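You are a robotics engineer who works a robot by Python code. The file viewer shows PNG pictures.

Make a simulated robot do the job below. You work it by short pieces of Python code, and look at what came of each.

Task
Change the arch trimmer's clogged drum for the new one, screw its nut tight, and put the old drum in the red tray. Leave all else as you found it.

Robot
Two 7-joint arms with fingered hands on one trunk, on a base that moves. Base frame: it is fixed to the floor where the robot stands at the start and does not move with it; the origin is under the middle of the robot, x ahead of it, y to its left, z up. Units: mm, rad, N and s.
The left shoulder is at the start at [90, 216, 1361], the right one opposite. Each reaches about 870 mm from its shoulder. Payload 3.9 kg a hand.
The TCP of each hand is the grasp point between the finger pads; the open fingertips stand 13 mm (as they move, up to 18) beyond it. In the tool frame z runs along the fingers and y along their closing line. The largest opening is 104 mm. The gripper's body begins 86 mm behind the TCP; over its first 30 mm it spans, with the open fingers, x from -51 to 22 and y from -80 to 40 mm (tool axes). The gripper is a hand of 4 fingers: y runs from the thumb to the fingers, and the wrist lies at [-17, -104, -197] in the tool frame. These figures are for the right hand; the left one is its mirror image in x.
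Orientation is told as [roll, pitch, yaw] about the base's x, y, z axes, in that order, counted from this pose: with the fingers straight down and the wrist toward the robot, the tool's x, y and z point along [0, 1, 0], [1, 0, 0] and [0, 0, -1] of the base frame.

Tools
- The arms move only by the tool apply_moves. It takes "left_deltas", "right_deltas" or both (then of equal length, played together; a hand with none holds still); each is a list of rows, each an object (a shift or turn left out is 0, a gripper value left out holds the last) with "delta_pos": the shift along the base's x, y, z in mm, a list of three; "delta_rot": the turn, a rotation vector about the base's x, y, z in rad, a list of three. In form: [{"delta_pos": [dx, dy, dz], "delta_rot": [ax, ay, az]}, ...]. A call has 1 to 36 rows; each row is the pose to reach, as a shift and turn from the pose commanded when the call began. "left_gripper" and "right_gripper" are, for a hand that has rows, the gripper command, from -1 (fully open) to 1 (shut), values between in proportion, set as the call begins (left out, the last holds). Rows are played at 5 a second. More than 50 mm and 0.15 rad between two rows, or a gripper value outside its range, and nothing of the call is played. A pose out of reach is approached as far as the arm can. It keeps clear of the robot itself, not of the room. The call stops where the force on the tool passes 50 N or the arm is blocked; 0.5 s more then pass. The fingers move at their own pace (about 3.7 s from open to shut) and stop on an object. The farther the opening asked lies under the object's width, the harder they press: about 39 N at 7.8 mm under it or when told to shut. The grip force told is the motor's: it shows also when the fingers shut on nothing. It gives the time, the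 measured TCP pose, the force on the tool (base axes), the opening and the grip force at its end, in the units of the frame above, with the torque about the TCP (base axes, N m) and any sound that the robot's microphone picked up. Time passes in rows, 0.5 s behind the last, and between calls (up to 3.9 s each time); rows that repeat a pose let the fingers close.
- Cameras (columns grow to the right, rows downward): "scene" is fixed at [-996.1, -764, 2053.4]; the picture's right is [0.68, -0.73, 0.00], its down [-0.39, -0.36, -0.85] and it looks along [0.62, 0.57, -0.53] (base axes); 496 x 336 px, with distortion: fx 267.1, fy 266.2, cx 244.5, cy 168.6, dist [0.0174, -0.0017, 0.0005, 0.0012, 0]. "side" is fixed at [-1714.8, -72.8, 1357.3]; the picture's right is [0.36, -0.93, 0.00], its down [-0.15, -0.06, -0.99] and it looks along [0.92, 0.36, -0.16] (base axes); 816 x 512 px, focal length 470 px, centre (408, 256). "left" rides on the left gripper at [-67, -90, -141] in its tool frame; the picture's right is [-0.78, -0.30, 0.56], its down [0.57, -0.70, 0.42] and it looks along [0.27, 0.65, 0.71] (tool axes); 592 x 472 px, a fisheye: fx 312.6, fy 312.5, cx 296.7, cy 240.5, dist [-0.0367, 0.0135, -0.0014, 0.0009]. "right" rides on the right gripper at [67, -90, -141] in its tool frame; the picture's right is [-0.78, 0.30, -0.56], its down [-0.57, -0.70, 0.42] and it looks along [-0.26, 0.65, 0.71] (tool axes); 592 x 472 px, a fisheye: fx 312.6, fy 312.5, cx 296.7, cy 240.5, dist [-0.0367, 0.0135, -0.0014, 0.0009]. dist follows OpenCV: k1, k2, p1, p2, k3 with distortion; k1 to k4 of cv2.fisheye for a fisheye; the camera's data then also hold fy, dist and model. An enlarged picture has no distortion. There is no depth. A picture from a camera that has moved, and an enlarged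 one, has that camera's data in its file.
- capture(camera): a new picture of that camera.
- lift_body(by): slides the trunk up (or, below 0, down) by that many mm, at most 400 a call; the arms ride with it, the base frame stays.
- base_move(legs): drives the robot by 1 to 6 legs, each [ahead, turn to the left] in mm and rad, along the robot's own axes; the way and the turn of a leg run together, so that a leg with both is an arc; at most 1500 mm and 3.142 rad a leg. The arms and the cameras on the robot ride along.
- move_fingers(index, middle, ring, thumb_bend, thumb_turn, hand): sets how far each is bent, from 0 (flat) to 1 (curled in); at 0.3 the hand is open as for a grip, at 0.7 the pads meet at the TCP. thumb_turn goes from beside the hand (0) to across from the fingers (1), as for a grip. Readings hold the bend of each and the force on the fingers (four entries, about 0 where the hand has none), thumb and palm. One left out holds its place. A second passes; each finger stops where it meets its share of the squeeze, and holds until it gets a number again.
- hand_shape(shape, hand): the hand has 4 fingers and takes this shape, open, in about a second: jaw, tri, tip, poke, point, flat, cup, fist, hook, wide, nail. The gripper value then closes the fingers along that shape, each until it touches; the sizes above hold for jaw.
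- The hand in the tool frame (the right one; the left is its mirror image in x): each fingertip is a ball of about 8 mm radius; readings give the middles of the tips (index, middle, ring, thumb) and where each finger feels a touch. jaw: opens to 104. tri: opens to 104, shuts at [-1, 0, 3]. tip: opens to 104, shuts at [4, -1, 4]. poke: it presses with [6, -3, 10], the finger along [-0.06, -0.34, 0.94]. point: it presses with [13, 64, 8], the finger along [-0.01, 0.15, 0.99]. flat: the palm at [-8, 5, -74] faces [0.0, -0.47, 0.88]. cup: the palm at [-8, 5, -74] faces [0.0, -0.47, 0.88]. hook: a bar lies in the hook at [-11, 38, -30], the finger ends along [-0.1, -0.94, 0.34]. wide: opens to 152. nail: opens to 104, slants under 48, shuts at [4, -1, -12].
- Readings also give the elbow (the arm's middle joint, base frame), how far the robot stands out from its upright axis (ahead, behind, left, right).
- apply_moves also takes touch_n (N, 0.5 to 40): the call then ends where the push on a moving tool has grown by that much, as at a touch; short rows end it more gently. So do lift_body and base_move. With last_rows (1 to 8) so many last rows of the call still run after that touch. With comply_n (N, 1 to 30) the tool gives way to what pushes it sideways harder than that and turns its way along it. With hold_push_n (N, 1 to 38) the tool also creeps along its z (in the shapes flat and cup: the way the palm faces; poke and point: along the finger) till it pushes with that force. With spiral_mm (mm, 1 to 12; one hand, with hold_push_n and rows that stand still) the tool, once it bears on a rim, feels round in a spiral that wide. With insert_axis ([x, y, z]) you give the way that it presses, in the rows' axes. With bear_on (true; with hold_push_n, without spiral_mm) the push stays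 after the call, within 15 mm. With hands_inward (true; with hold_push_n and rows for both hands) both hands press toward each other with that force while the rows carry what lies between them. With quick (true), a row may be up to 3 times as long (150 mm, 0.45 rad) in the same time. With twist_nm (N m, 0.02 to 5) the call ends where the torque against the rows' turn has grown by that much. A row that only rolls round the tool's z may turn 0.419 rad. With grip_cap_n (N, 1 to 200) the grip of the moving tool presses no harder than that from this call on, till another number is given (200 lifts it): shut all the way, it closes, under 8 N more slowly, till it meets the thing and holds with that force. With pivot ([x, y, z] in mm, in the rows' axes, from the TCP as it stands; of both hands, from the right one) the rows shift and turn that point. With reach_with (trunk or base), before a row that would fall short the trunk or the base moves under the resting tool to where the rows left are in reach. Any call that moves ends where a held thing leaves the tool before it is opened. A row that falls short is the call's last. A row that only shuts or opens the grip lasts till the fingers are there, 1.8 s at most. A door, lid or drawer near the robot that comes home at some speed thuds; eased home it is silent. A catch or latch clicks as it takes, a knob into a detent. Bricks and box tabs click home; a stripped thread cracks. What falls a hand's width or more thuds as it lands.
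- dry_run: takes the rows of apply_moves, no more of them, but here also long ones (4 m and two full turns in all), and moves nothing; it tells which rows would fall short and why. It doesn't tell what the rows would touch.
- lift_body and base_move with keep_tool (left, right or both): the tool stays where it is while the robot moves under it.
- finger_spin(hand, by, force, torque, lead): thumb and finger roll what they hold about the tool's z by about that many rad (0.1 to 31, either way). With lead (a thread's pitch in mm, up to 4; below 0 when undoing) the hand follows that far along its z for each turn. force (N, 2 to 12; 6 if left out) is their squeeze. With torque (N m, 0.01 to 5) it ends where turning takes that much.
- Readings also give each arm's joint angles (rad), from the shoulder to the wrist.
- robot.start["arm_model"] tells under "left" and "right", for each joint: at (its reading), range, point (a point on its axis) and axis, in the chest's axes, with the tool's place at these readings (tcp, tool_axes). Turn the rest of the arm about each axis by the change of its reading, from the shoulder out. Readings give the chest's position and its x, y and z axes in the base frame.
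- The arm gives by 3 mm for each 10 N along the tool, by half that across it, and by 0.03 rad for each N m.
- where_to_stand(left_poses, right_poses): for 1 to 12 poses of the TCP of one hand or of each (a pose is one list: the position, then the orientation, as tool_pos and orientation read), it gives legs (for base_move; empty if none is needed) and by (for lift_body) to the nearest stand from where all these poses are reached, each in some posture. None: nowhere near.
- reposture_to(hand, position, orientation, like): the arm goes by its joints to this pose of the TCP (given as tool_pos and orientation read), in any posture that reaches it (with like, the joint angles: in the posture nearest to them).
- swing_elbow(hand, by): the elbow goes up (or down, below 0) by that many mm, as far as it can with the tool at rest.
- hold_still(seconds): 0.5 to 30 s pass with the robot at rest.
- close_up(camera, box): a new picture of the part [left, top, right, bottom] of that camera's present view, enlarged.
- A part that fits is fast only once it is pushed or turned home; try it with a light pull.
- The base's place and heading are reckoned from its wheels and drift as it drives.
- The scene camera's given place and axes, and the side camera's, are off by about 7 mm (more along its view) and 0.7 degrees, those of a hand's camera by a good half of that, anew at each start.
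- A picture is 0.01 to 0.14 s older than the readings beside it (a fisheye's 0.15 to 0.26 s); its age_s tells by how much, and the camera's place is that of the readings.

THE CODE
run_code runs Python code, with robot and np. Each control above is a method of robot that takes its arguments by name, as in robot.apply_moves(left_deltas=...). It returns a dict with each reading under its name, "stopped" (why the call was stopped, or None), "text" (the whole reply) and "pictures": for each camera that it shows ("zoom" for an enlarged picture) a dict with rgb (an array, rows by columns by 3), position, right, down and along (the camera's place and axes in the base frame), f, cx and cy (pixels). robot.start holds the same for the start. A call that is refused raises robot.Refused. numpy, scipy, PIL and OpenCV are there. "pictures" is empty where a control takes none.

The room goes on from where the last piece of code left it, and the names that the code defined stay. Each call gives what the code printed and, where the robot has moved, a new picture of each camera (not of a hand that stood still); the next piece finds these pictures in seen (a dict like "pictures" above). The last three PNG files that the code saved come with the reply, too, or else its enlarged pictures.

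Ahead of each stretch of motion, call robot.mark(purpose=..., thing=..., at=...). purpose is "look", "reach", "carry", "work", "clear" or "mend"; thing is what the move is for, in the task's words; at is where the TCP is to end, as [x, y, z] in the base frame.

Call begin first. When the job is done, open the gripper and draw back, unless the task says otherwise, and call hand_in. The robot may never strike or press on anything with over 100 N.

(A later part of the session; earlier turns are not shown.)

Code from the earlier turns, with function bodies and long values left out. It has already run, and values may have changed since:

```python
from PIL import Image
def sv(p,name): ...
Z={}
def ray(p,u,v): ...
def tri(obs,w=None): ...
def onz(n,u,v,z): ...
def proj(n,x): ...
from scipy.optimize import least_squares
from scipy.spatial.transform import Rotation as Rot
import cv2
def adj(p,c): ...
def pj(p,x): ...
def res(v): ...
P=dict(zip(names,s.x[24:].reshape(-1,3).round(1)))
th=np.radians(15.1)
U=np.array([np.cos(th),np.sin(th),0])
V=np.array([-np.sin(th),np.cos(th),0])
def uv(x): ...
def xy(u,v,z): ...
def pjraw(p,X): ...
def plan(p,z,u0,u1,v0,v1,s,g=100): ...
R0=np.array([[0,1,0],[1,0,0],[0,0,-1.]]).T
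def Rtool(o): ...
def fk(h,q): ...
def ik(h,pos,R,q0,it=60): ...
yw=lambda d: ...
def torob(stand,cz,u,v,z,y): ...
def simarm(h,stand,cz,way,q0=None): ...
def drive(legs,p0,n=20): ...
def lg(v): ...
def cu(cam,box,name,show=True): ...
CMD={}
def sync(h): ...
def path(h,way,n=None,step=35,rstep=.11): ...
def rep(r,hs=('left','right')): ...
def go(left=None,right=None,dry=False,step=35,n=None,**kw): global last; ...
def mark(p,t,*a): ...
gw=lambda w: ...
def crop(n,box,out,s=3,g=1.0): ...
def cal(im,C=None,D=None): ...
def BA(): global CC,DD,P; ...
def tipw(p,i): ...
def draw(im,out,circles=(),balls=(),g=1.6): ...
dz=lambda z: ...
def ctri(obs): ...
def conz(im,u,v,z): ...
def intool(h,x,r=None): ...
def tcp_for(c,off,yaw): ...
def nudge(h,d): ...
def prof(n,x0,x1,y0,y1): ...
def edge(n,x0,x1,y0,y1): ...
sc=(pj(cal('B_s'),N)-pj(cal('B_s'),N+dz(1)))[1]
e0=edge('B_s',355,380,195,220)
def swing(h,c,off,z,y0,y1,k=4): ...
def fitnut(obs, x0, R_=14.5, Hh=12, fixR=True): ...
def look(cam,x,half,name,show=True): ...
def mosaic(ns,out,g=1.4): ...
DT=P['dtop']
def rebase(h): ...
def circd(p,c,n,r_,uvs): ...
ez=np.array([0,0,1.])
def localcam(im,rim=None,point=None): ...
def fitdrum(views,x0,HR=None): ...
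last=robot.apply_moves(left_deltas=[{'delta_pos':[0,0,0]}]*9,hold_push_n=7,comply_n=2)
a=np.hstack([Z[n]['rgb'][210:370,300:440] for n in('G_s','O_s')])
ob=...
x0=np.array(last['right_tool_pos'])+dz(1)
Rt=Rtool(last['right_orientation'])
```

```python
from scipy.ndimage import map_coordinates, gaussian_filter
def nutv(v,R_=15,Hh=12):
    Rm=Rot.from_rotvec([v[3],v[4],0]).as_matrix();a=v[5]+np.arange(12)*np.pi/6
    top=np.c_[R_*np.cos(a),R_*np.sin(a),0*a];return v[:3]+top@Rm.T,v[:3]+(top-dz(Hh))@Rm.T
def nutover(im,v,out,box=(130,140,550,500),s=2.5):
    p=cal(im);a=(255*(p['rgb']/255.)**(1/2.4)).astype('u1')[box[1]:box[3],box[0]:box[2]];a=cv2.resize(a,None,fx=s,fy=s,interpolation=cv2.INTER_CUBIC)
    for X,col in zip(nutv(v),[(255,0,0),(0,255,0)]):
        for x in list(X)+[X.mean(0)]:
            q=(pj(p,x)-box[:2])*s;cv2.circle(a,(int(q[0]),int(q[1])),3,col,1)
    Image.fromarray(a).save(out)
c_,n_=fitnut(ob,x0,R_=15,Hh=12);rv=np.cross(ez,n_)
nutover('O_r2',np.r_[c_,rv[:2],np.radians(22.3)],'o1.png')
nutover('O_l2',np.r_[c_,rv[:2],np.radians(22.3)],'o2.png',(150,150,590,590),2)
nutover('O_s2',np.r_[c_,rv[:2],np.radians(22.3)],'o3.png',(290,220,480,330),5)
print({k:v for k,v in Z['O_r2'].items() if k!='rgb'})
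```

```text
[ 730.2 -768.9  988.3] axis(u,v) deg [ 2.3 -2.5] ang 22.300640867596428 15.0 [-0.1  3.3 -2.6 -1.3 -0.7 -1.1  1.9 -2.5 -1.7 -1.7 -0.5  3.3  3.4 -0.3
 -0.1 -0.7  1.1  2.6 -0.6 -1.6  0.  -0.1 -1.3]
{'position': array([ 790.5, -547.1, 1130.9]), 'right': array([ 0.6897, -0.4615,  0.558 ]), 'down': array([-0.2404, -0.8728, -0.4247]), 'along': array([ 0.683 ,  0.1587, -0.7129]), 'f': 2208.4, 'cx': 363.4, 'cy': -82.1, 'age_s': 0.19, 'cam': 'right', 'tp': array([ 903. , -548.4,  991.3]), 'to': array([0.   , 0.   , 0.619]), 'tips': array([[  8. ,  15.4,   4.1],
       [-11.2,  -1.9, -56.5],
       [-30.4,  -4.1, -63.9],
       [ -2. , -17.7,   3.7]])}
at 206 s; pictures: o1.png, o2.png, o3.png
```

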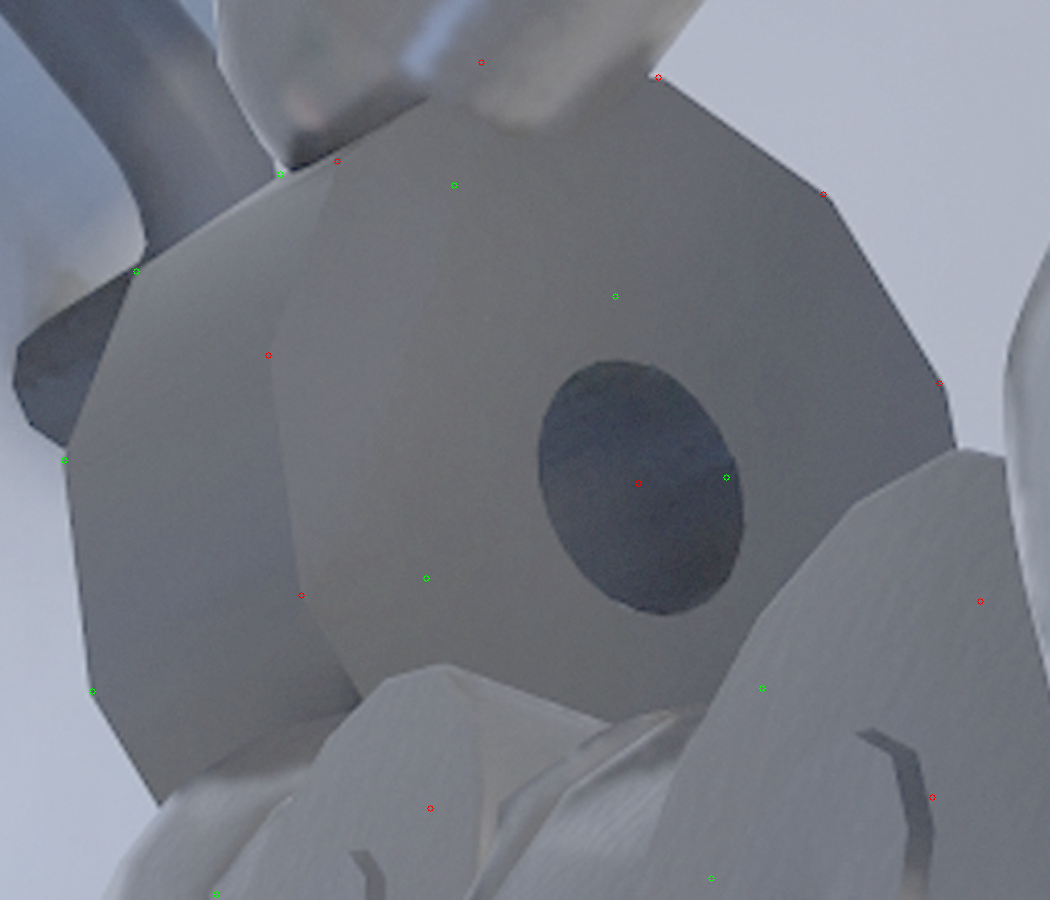

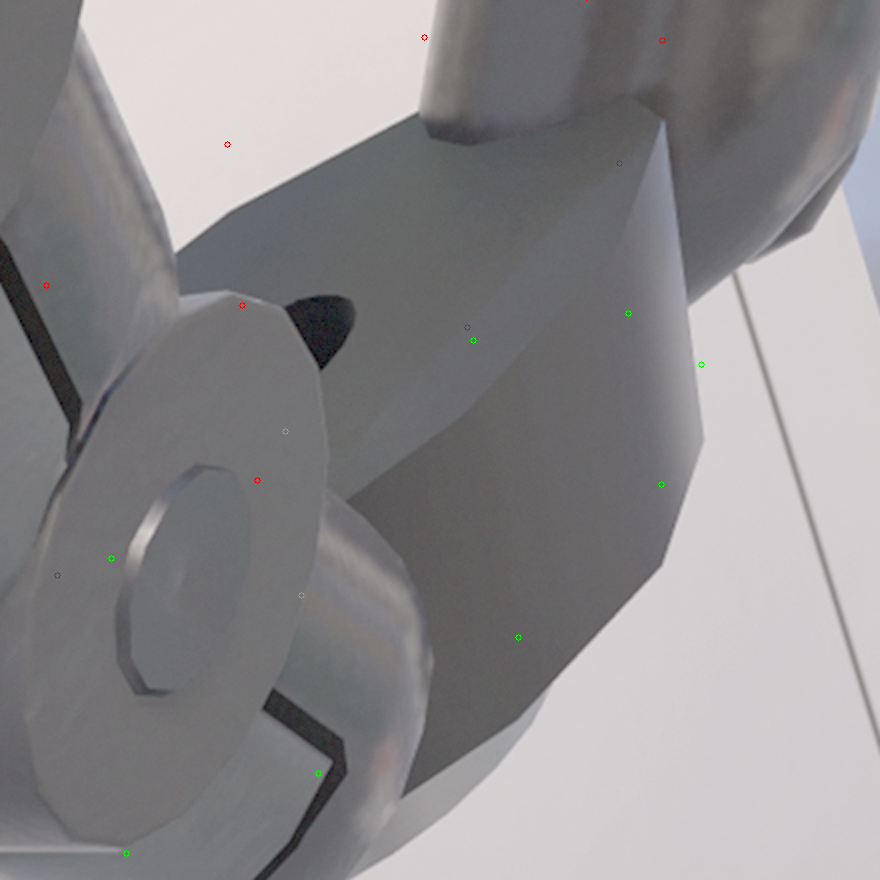

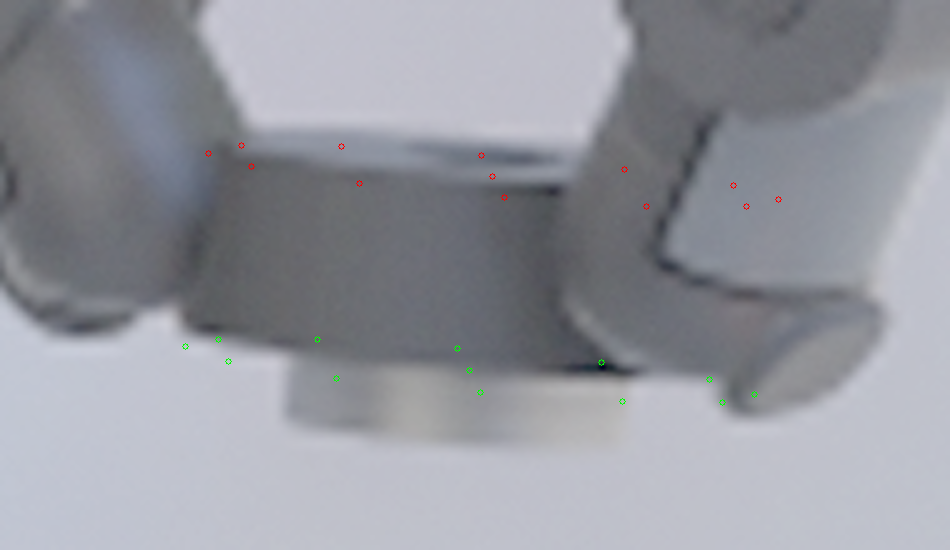

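```python
Rt=Rtool(last['right_orientation'])
nw=ez+np.radians(2.6)*U+np.radians(-2.7)*V;nw/=np.linalg.norm(nw)
n_t=Rt.T@nw; c_t=np.array([-3.6,-0.6,2.0])
def nutpose(top,yaw):
    Ry=Rot.from_euler('z',yw(yaw));n=Ry.as_matrix()@R0@n_t
    Rr_=Rot.from_rotvec(np.cross(n,ez))*Ry
    q=np.array(top)-Rr_.as_matrix()@R0@c_t
    return (q@U,q@V,q[2],Rr_)
SP=np.r_[DT[:2],0]
tg=nutpose(SP+dz(977),80);print(tg[:3],tg[3].as_euler('xyz'))
mark('clear','new drum',1050,-735,945)
go(left=[nudge('left',dz(1))],n=1,left_gripper=gw(40))
p0,r0=CMD['left']
lift=[{'delta_pos':[0,0,z]} for z in(8,25,44)]
CMD['left']=(p0+dz(44),r0)
rl,el=path('left',[(960,-690,985,-92),(1050,-735,945,-105)],9)
for x in rl:x['delta_pos'][2]+=44
CMD['left']=(p0,r0)
sync('right')
rr,er=path('right',[(815,-712,992,52),tg],13)
Ld=lift+rl+[rl[-1]]*5;Rd=[{'delta_pos':[0,0,0]}]*4+rr
d=robot.dry_run(left_deltas=Ld,right_deltas=Rd)['text'];print(d[:200]);assert d.startswith('every')
mark('carry','nut',*tg[:3])
last=robot.apply_moves(left_deltas=Ld,right_deltas=Rd,left_gripper=gw(60));CMD['left']=el;CMD['right']=er;rep(last)
cu('right',[235,255,325,340],'P_r');cu('side',[645,238,675,262],'P_s');look('left',SP+dz(960),32,'P_l')
```

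```text
(np.float64(881.3389434584068), np.float64(-664.9450957980571), np.float64(978.7960997834288)) [-0.05985625 -0.0260706   1.66058864]
t 206.6 stopped: None
left [ 882.  -666.8  930.4] [-0.004, 0.0] -79.8 F [0.3, -0.5, 1.6] T [0.01, 0.0, 0.03] w 22.9 gf 0.0 [0.3, 1.2, 0.1, 0.0, 0.9, 0.0] 
   tips [[-8.1, 19.8, 3.6], [11.1, 20.3, 4.7], [29.1, -4.4, -63.6], [0.9, -23.6, 2.7]] elbow [ 980.2 -235.6 1058.4] q [-0.342, 0.234, -0.562, 2.201, -0.356, -1.271, 0.66]
{'left_touch': [None, [8.6, 15.7, 6.7], None, [2.1, -15.1, 4.4]], 'right_touch': [[4.9, 12.3, 3.5], None, None, [-1.2, -12.6, 3.5]], "left joints allow a turn about the tool's z of": [4.712, -0.698]} [750.1, -64.3, 1335.1]
every row is in reach
left fingertips at the last pose, as now bent (base frame): [[1197.0, -454.0, 938.0], [1216.0, -456.0, 938.0], [1235.0, -431.0, 1006.0], [1206.0, -412.0, 940.0]]
right fingertips
t 210.6 stopped: None
left [1050.  -732.9  941. ] [-0.005, 0.007] -104.9 F [0.0, -0.3, -1.5] T [0.02, -0.03, -0.01] w 59.4 gf 0.0 [0.0, 0.1, 0.0, 0.1, 0.0, 0.0] 
   tips [[-9.6, 37.9, 4.0], [11.4, 37.3, 4.3], [29.8, -7.0, -54.5], [0.7, -38.6, 3.5]] elbow [1078.5 -291.2 1089.2] q [-0.162, 0.541, -0.035, 2.056, 0.602, -1.18, -0.075]
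right [ 881.7 -666.2  979.4] [-0.065, -0.026] 80.0 F [0.0, 0.3, -1.0] T [0.0, -0.03, -0.01] w 17.9 gf 17.2 [15.5, 0.0, 0.0, 0.0, 15.4, 0.1] 
   tips [[8.0, 15.4, 4.1], [-11.2, -1.9, -56.5], [-30.4, -4.1, -63.9], [-1.8, -17.6, 3.2]] elbow [ 558.4 -623.  1249. ] q [1.255, 0.124, -1.267, 1.208, 1.901, -1.491, -1.705]
{'right_touch': [[4.7, 12.3, 3.8], None, None, [-1.6, -13.7, 2.6]], "left joints allow a turn about the tool's z of": [3.316, -0.873], "right joints allow a turn about the tool's z of": [3.491, -1.571]} [751.0, -65.4, 1334.2]
at 211 s; pictures: scene, right, left, side, P_r.png, P_s.png, P_l.png
```

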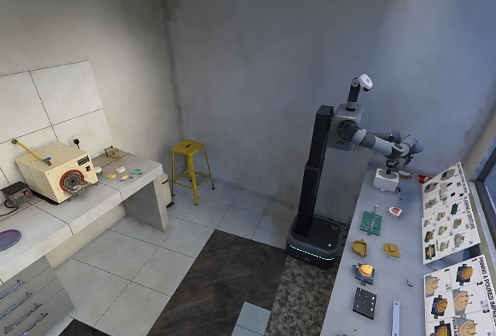

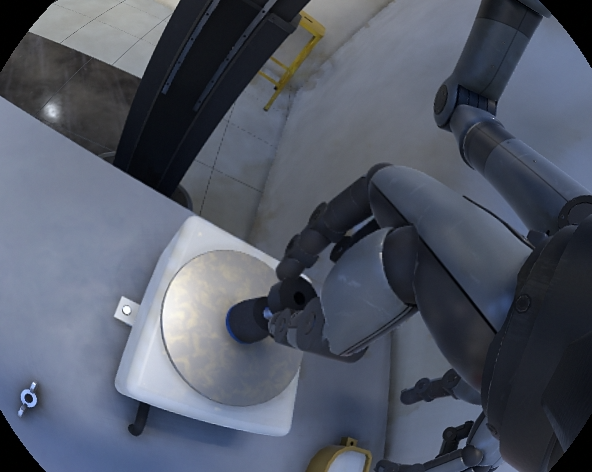

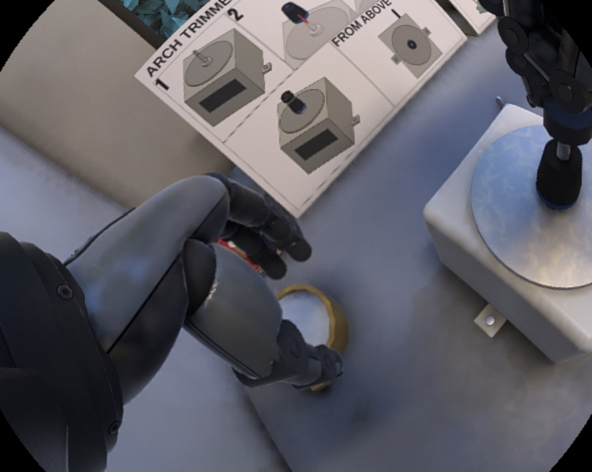

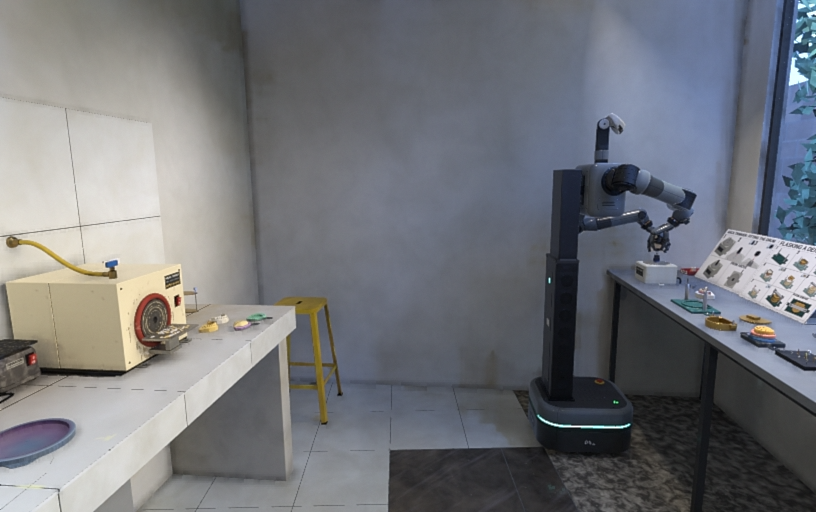

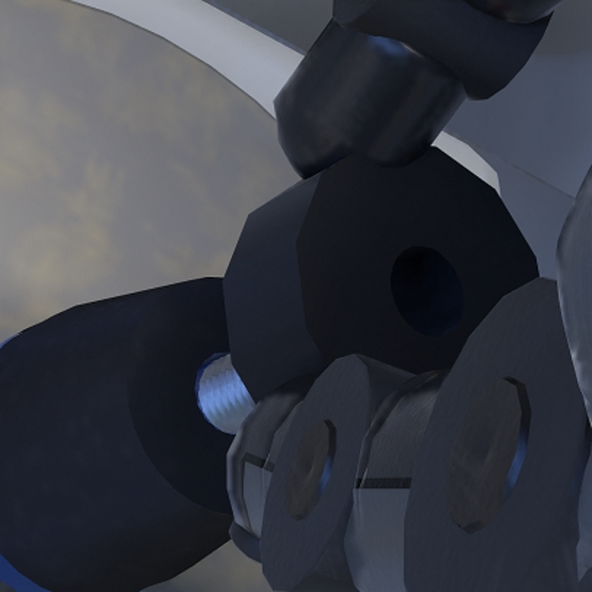

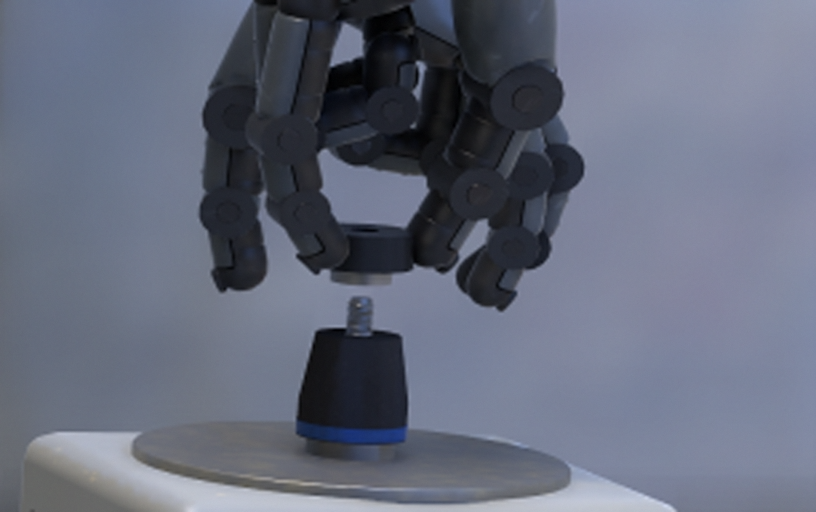

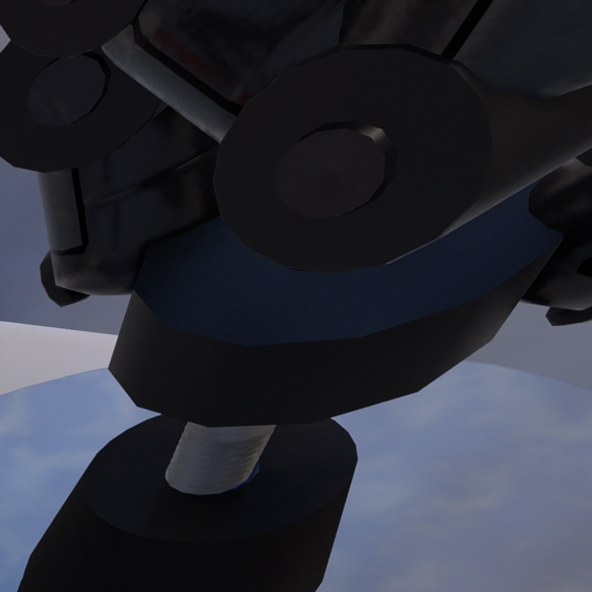

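```python
pl=localcam('P_l',point=(DT,(212,470)));pr=localcam('P_r',point=(DT,(228,393)));ps=localcam('P_s',point=(SP+dz(953.8),(361.5,298)))
L_top=[(563,233),(534,271),(461,310),(359,338),(249,346),(172,331),(132,291),(146,247)];L_bot={1:(491,341),2:(417,391),3:(315,421),4:(212,426),5:(141,406),6:(108,367)}
def res(v):
    T_,B_=nutv(v);o=[];n=Rot.from_rotvec([v[3],v[4],0]).apply(ez)
    for k,w in enumerate(L_top):o+=list((pj(pl,T_[-k])-w)/2)
    for k,w in L_bot.items():o+=list((pj(pl,B_[-k])-w)/2)
    o+=list(pj(pr,v[:3])-(426,291));o+=list(3*(pj(ps,v[:3]-17*n)-(361.5,282)));o+=list(3*(pj(ps,v[:3])-(366,229)))
    return o
s=min((least_squares(res,np.r_[SP+dz(976),0,0,a],x_scale=[1,1,1,.02,.02,.05]) for a in np.arange(0,6.2,.7)),key=lambda s:s.cost)
nn=Rot.from_rotvec([s.x[3],s.x[4],0]).apply(ez);print(uv(s.x[:3]),uv(s.x[:3]-17*nn),np.degrees([nn@U,nn@V]).round(1),np.round(s.fun,1),uv(SP))
```

```text
[ 884.3 -665.2  976.1] [ 884.9 -665.7  959.2] [-2.2  1.6] [  2.4 -19.2  10.2 -10.2   6.9  -2.1  -0.1   1.8  -1.5   1.4  -2.9  -0.7
   0.8   0.5   2.2  -0.7  -6.6   5.6  -5.1   4.9  -5.6   4.4  -4.3   3.
  -4.4   2.3  -2.3   3.1  -0.2   2.3  -0.5  -0.3  -3.3   6.2] [ 884.9 -666.1    0. ]
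at 211 s; pictures: none, as the robot has not moved
```

```python
mark('carry','nut',881.7,-666.5,967)
p0,r0=CMD['right'];c=-0.4*V
rows=[{'delta_pos':[float(a) for a in c-dz(z)],'delta_rot':[float(a) for a in np.cross(nn,ez)*.4]} for z in np.arange(2,15,2.)]
last=robot.apply_moves(right_deltas=rows,touch_n=3);rep(last,['right']);sync('right')
cu('right',[235,255,325,340],'Q_r');cu('side',[635,235,685,275],'Q_s');look('left',SP+dz(955),32,'Q_l')
print((e0-edge('Q_s',365,385,178,207))/sc)
```

```text
t 212.8 stopped: stopped in row 7 (right hand): the force on the tool changed by as much as was asked; the commanded pose now lies on the row's line, as far along as the tool got
right [ 881.6 -667.6  966. ] [-0.048, -0.031] 80.0 F [2.1, 0.2, -0.6] T [-0.02, 0.0, 0.0] w 17.3 gf 23.5 [18.4, 0.1, 0.0, 0.1, 20.1, 0.0] 
   tips [[8.0, 15.4, 4.1], [-11.2, -1.9, -56.5], [-30.4, -4.1, -63.9], [-1.8, -17.6, 3.2]] elbow [ 563.9 -620.4 1242.5] q [1.244, 0.091, -1.274, 1.15, 1.892, -1.503, -1.724]
{'right_touch': [[4.7, 11.6, 4.4], None, None, [-1.7, -12.8, 2.1]], "right joints allow a turn about the tool's z of": [3.316, -1.222], 'stopped in row 7 (right hand)': "the force on the tool changed by as much as was asked; the commanded pose now lies on the row's line, as far along as the tool got"} [751.1, -65.7, 1334.2]
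5.217722981249113
at 213 s; pictures: scene, right, side, Q_r.png, Q_s.png, Q_l.png
```

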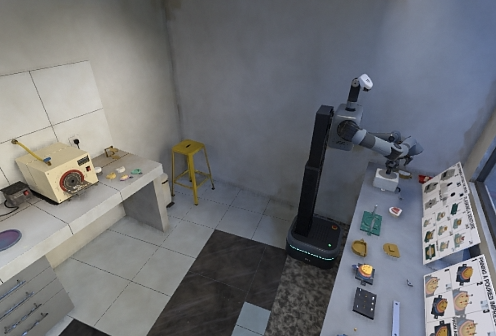

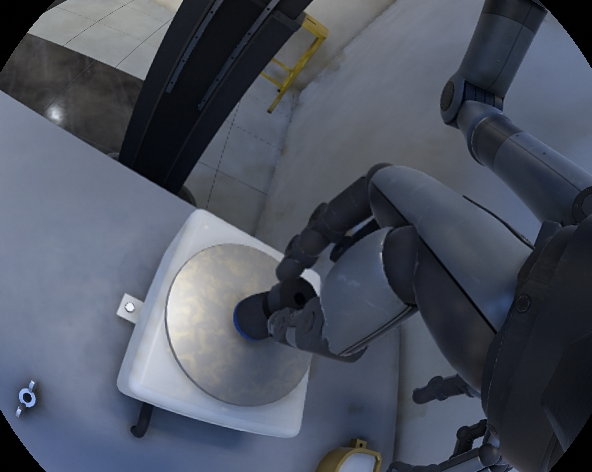

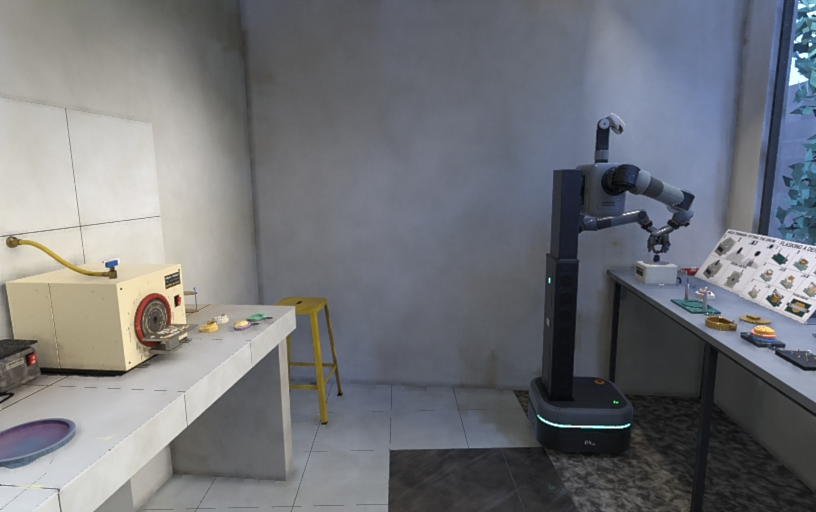

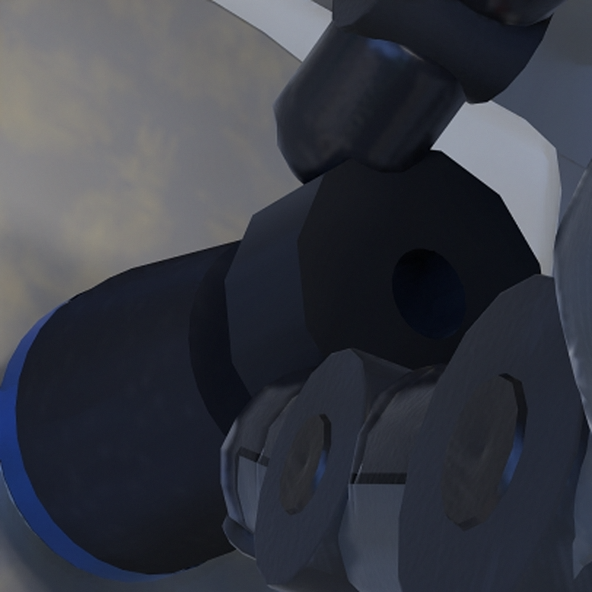

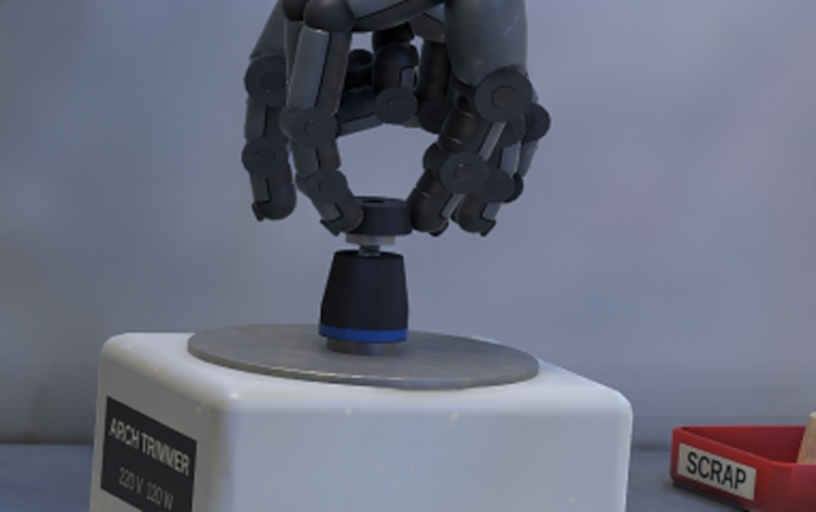

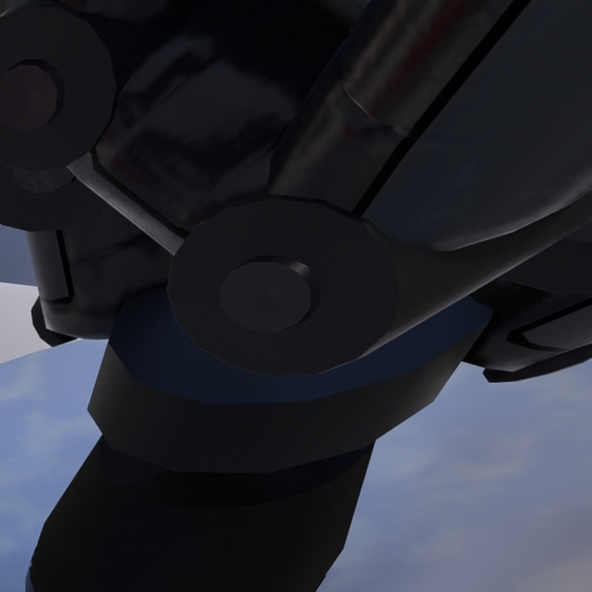

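```python
piv=Rtool(last['right_orientation'])@c_t;piv[2]=0
piv=(piv+np.r_[(SP-CMD['right'][0])[:2],0])/2;print(piv)
mark('work','nut',888,-665,965.5)
A_=np.radians(148);n=19
rows=[{'delta_rot':[0,0,float(-A_*(i+1)/n)]} for i in range(n)]
last=robot.apply_moves(right_deltas=rows,pivot=[float(a) for a in piv],hold_push_n=3,comply_n=4,twist_nm=0.25);rep(last);sync('right')
cu('right',[235,255,325,340],'R_r');cu('side',[635,235,685,275],'R_s');look('left',SP+dz(955),32,'R_l')
```

```text
[3.2514954 1.0362407 0.       ]
t 217.0 stopped: None
left [1050.8 -733.2  942.8] [-0.005, 0.007] -104.9 F [-0.3, 0.7, -0.1] T [0.02, 0.01, 0.03] w 59.4 gf 0.1 [0.1, 0.0, 0.0, 0.0, 0.0, 0.0] 
   tips [[-9.6, 37.9, 4.0], [11.4, 37.3, 4.3], [29.8, -7.0, -54.5], [0.7, -38.6, 3.5]] elbow [1078.5 -291.2 1089.2] q [-0.162, 0.541, -0.035, 2.056, 0.602, -1.18, -0.075]
right [ 889.5 -662.   963. ] [-0.041, -0.039] -67.9 F [3.7, 2.5, 2.8] T [0.0, 0.0, 0.02] w 16.3 gf 39.0 [34.6, 0.1, 0.0, 0.1, 32.9, 0.1] 
   tips [[8.5, 15.4, 2.9], [-11.4, -2.7, -57.6], [-30.1, -3.7, -64.9], [1.0, -16.8, 2.4]] elbow [ 497.2 -517.5 1098.8] q [0.606, 0.15, -1.333, 1.784, -0.045, -1.499, 1.208]
{'right_touch': [[6.1, 11.4, 3.7], None, None, [-0.3, -11.3, 2.2]], "right joints allow a turn about the tool's z of": [0.524, -3.142]} [751.9, -63.7, 1334.2]
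at 217 s; pictures: scene, right, side, R_r.png, R_s.png, R_l.png
```

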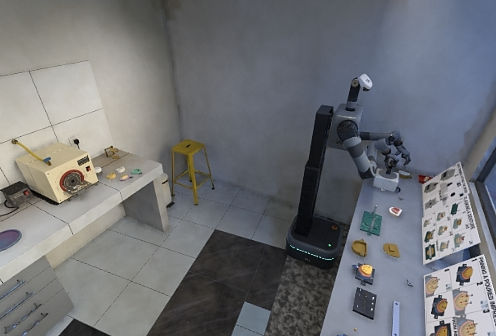

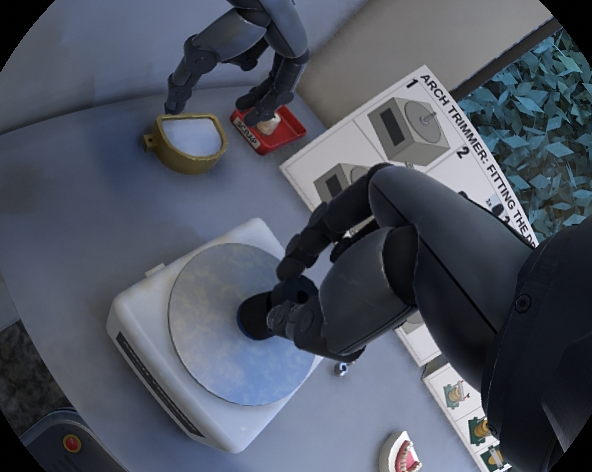

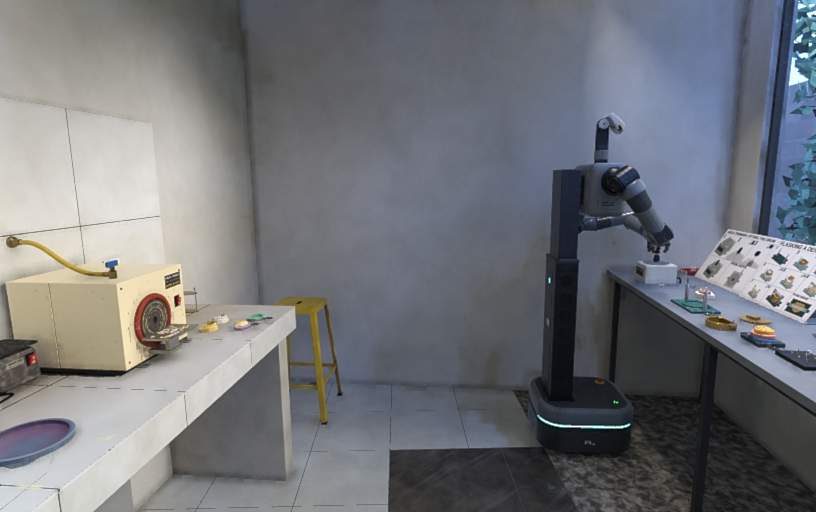

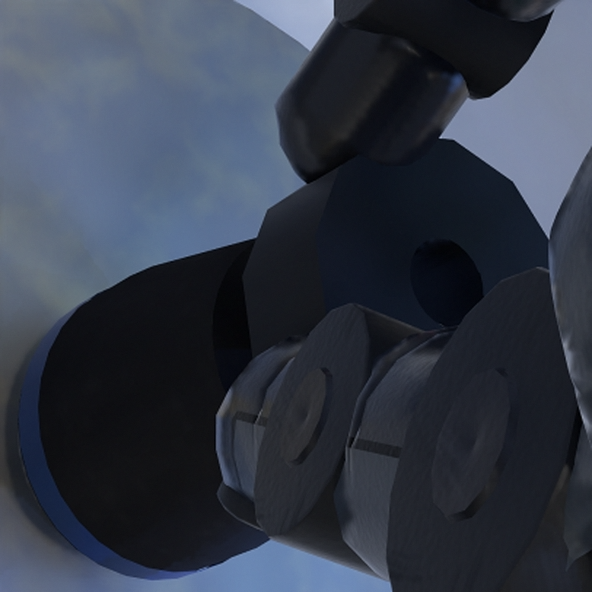

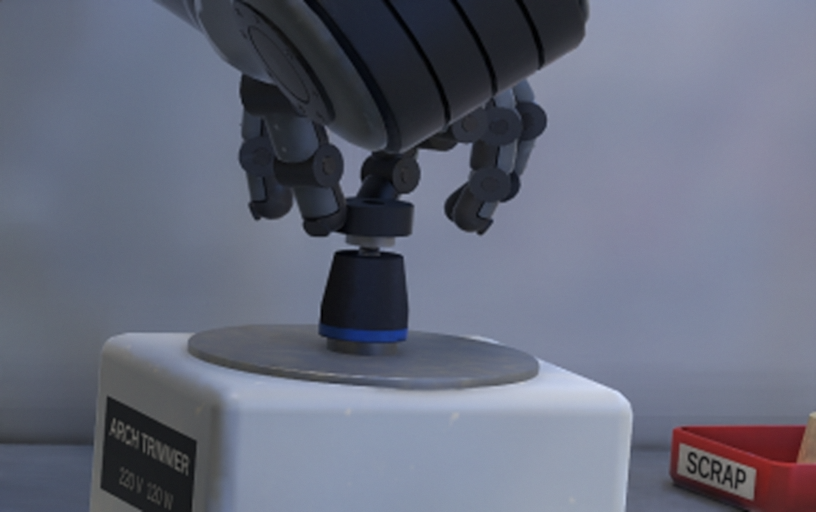

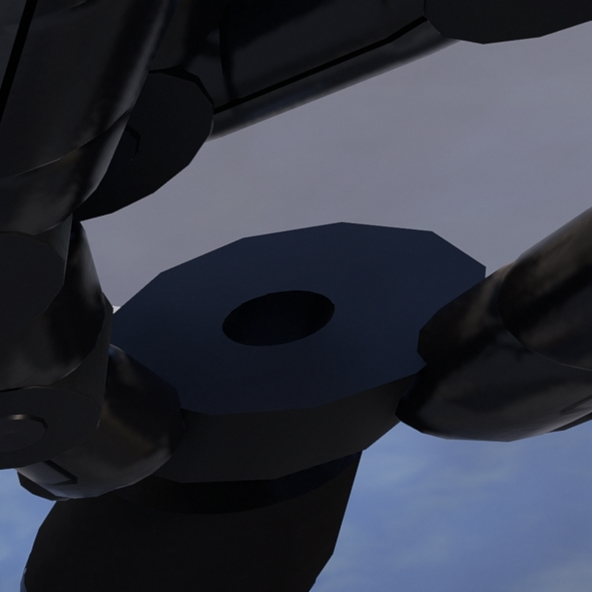

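```python
SPR=xy(886,-666,0);OFFS=np.array([3.5,-0.3,0])
def pose_at(y,z):
    Ry=Rot.from_euler('z',yw(y));return SPR+dz(z)-Ry.as_matrix()@R0@OFFS,Ry
def arc(y1,z1,rate=.14,lag=0,blend=4):
    p0,r0=CMD['right'];y0=np.degrees(r0.as_euler('xyz')[2]-th)
    pa,ra=pose_at(y0,p0[2]);ep=ra.inv().apply(p0-pa);er_=(ra.inv()*r0).as_rotvec()
    n=int(np.ceil(abs(np.radians(y1-y0))/rate))+1
    w=np.ones(n);w[0]=w[-1]=.5;t=np.cumsum(w)/w.sum();rows=[]
    for i,s_ in enumerate(t):
        p,Ry=pose_at(y0+(y1-y0)*s_,p0[2]+(z1-p0[2])*s_);k=max(0,1-(i+1)/blend)
        p=p+Ry.apply(ep*k);Rr_=Ry*Rot.from_rotvec(er_*k)
        rows.append({'delta_pos':[float(a) for a in p-p0],'delta_rot':[float(a) for a in (Rr_*r0.inv()).as_rotvec()]})
    return [{'delta_pos':[0,0,0]}]*lag+rows,(p,Rr_)
def brief(r,tag):
    print(tag,r['time'],uv(r['right_tool_pos']),round(np.degrees(r['right_orientation'][2]-th),1),'F',r['right_force'],'Tz',r['right_wrist_torque'][2],'w',r['right_grip_width'],r['right_finger forces'][::4],r.get('right_touch',[0])[::3],r['stopped'],[ (k,v) for k,v in r.items() if 'sound' in k or 'heard' in k])
def back(z,y=90):
    global last
    rows,e=arc(y,z,lag=4);last=robot.apply_moves(right_deltas=rows,right_gripper=gw(38));CMD['right']=e;brief(last,'back')
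    if last['stopped']:sync('right')
    return not last['stopped']
def turn(z,y=-70,tw=.2,cap=12):
    global last
    rows,e=arc(y,z,lag=4);last=robot.apply_moves(right_deltas=rows,right_gripper=1,grip_cap_n=cap,twist_nm=tw);CMD['right']=e;brief(last,'turn')
    if last['stopped']:sync('right')
    return not last['stopped']
def gap(name):
    cu('side',[635,235,685,275],name,False);return round((e0-edge(name,358,372,190,216))/sc,2)
zt=962.0
mark('work','nut',883,-667.5,961)
for i in range(2):
    if not back(zt):break
    print('height',gap('S%d'%i))
    zt-=.555
    if not turn(zt):break
cu('right',[235,255,325,340],'R_r');cu('side',[635,235,685,275],'R_s');look('left',SP+dz(955),32,'R_l2')
```

```text
back 224.2 [ 888.  -667.   960.9] 89.9 F [-0.4, 0.7, -0.5] Tz -0.05 w 40.0 [0.0, 0.0] [0] None []
height 4.7
turn 230.7 [ 884.7 -666.8  961.5] -69.8 F [4.3, 5.3, 0.5] Tz 0.0 w 21.2 [11.4, 10.7] [[7.5, 12.4, 3.5], [1.0, -13.3, 2.9]] None []
back 238.1 [ 887.5 -666.8  961. ] 89.9 F [0.2, 0.8, 0.0] Tz 0.01 w 36.8 [0.0, 0.0] [0] None []
height 4.22
turn 244.3 [ 884.5 -667.6  959.9] -69.9 F [7.2, 4.9, -1.3] Tz 0.02 w 21.7 [14.3, 11.1] [[5.1, 13.9, 3.1], [0.0, -13.6, 1.9]] None []
at 244 s; pictures: scene, right, side, R_r.png, R_s.png, R_l2.png
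```

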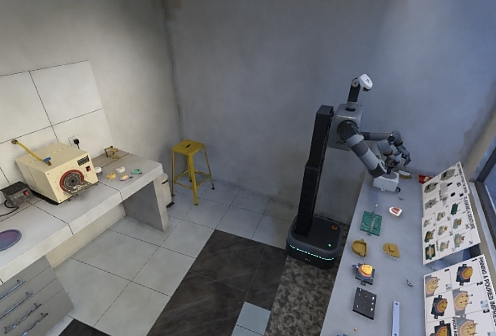

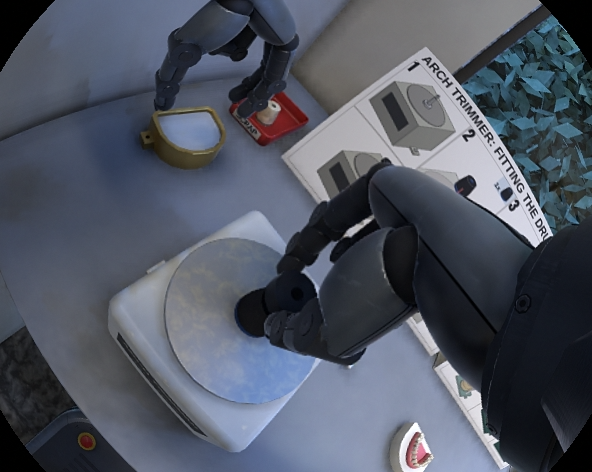

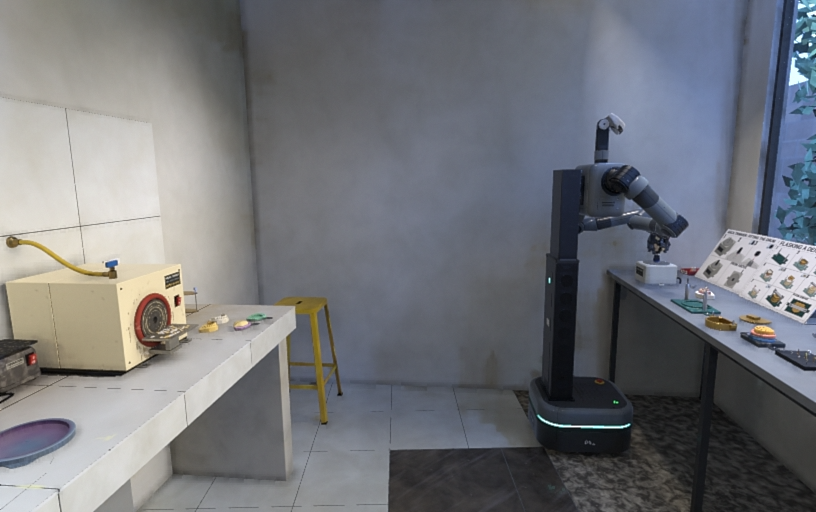

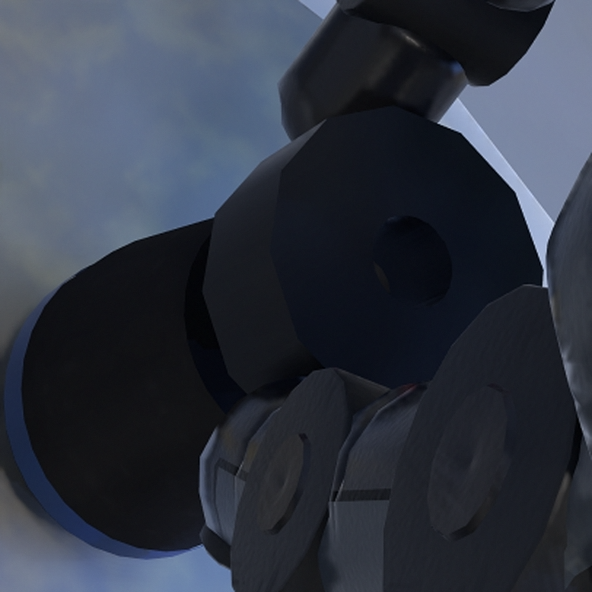

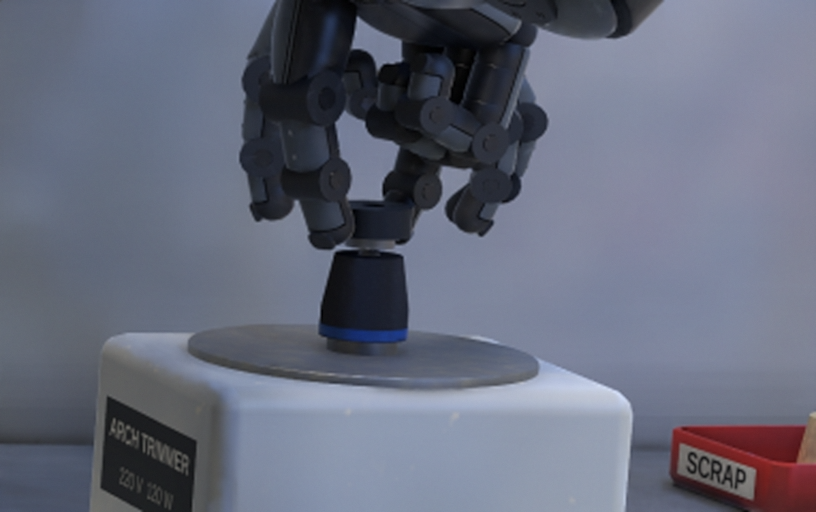

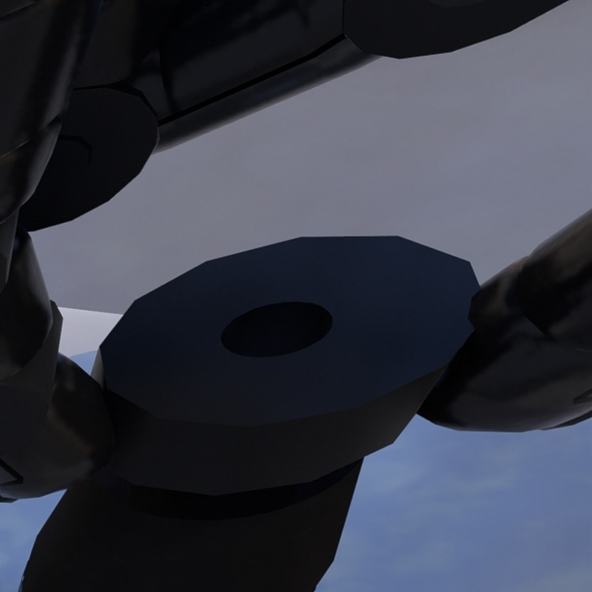

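```python
SPR=xy(886.9,-665.6,0)
mark('work','nut',884,-667,957)
for i in range(8):
    if not back(zt):break
    print('height',gap('S%d'%(i+2)))
    zt-=.53
    if not turn(zt):break
cu('right',[235,255,325,340],'T_r');cu('side',[635,235,685,275],'T_s');look('left',SP+dz(955),32,'T_l')
```

```text
back 251.0 [ 887.6 -667.1  960.4] 90.0 F [0.2, -0.6, 0.0] Tz 0.0 w 39.9 [0.0, 0.0] [0] None []
height 3.58
turn 257.3 [ 883.  -666.8  960.5] -70.3 F [1.7, 4.0, -0.1] Tz 0.05 w 21.9 [11.0, 12.3] [[6.8, 13.5, 4.3], [2.8, -14.3, 3.5]] None []
back 264.0 [ 887.2 -667.8  960.7] 90.1 F [-0.7, 0.9, 0.0] Tz 0.0 w 37.6 [0.0, 0.1] [0] None []
height 3.15
turn 270.1 [ 884.  -666.9  959.7] -69.9 F [4.4, 3.1, -0.1] Tz -0.02 w 23.0 [11.5, 10.7] [[6.5, 14.4, 3.5], [-0.9, -13.5, 2.7]] None []
back 277.2 [ 888.2 -664.6  960.1] 90.0 F [-0.8, -0.9, -0.7] Tz 0.03 w 37.3 [0.0, 0.0] [0] None []
height 2.58
turn 283.5 [ 884.  -667.4  958.8] -70.4 F [3.6, 3.7, 0.9] Tz 0.0 w 21.8 [11.8, 12.4] [[7.4, 12.2, 4.4], [1.7, -14.6, 2.9]] None []
back 290.4 [ 888.9 -667.2  959.3] 90.0 F [0.0, 0.7, 0.2] Tz -0.01 w 36.8 [0.0, 0.1] [0] None []
height 1.98
turn 296.6 [ 884.6 -666.8  958.1] -70.0 F [6.6, 4.1, 0.2] Tz 0.02 w 22.4 [13.3, 10.4] [[5.6, 14.1, 3.6], [-1.4, -14.6, 2.4]] None []
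back 303.9 [ 887.7 -667.   958.6] 89.9 F [-0.3, -0.6, -0.4] Tz 0.01 w 36.6 [0.1, 0.0] [0] None []
height 1.61
turn 310.1 [ 883.9 -667.7  958.8] -70.3 F [4.6, 2.6, -0.6] Tz -0.01 w 21.4 [11.6, 10.7] [[7.9, 12.2, 4.5], [1.6, -14.9, 3.8]] None []
back 317.0 [ 888.4 -666.2  958.1] 89.7 F [-0.7, 0.2, 0.0] Tz -0.01 w 36.9 [0.0, 0.1] [0] None []
height 0.91
turn 323.0 [ 885.2 -666.8  957.5] -70.4 F [4.5, 5.4, 0.3] Tz 0.03 w 23.2 [11.8, 11.6] [[5.3, 13.9, 4.5], [0.4, -15.0, 3.2]] None []
back 329.8 [ 885.6 -667.   957.1] 89.9 F [0.4, -0.2, 0.6] Tz 0.01 w 38.1 [0.0, 0.0] [0] None []
height 0.4
turn 334.6 [ 886.  -667.1  956.4] 4.8 F [1.8, 0.2, 0.3] Tz 0.16 w 19.1 [14.3, 12.9] [[6.0, 11.5, 4.4], [0.7, -15.5, 3.2]] stopped in row 16 (right hand): the torque grew by the amount asked; the commanded pose is now the measured one []
at 335 s; pictures: scene, right, side, T_r.png, T_s.png, T_l.png
```

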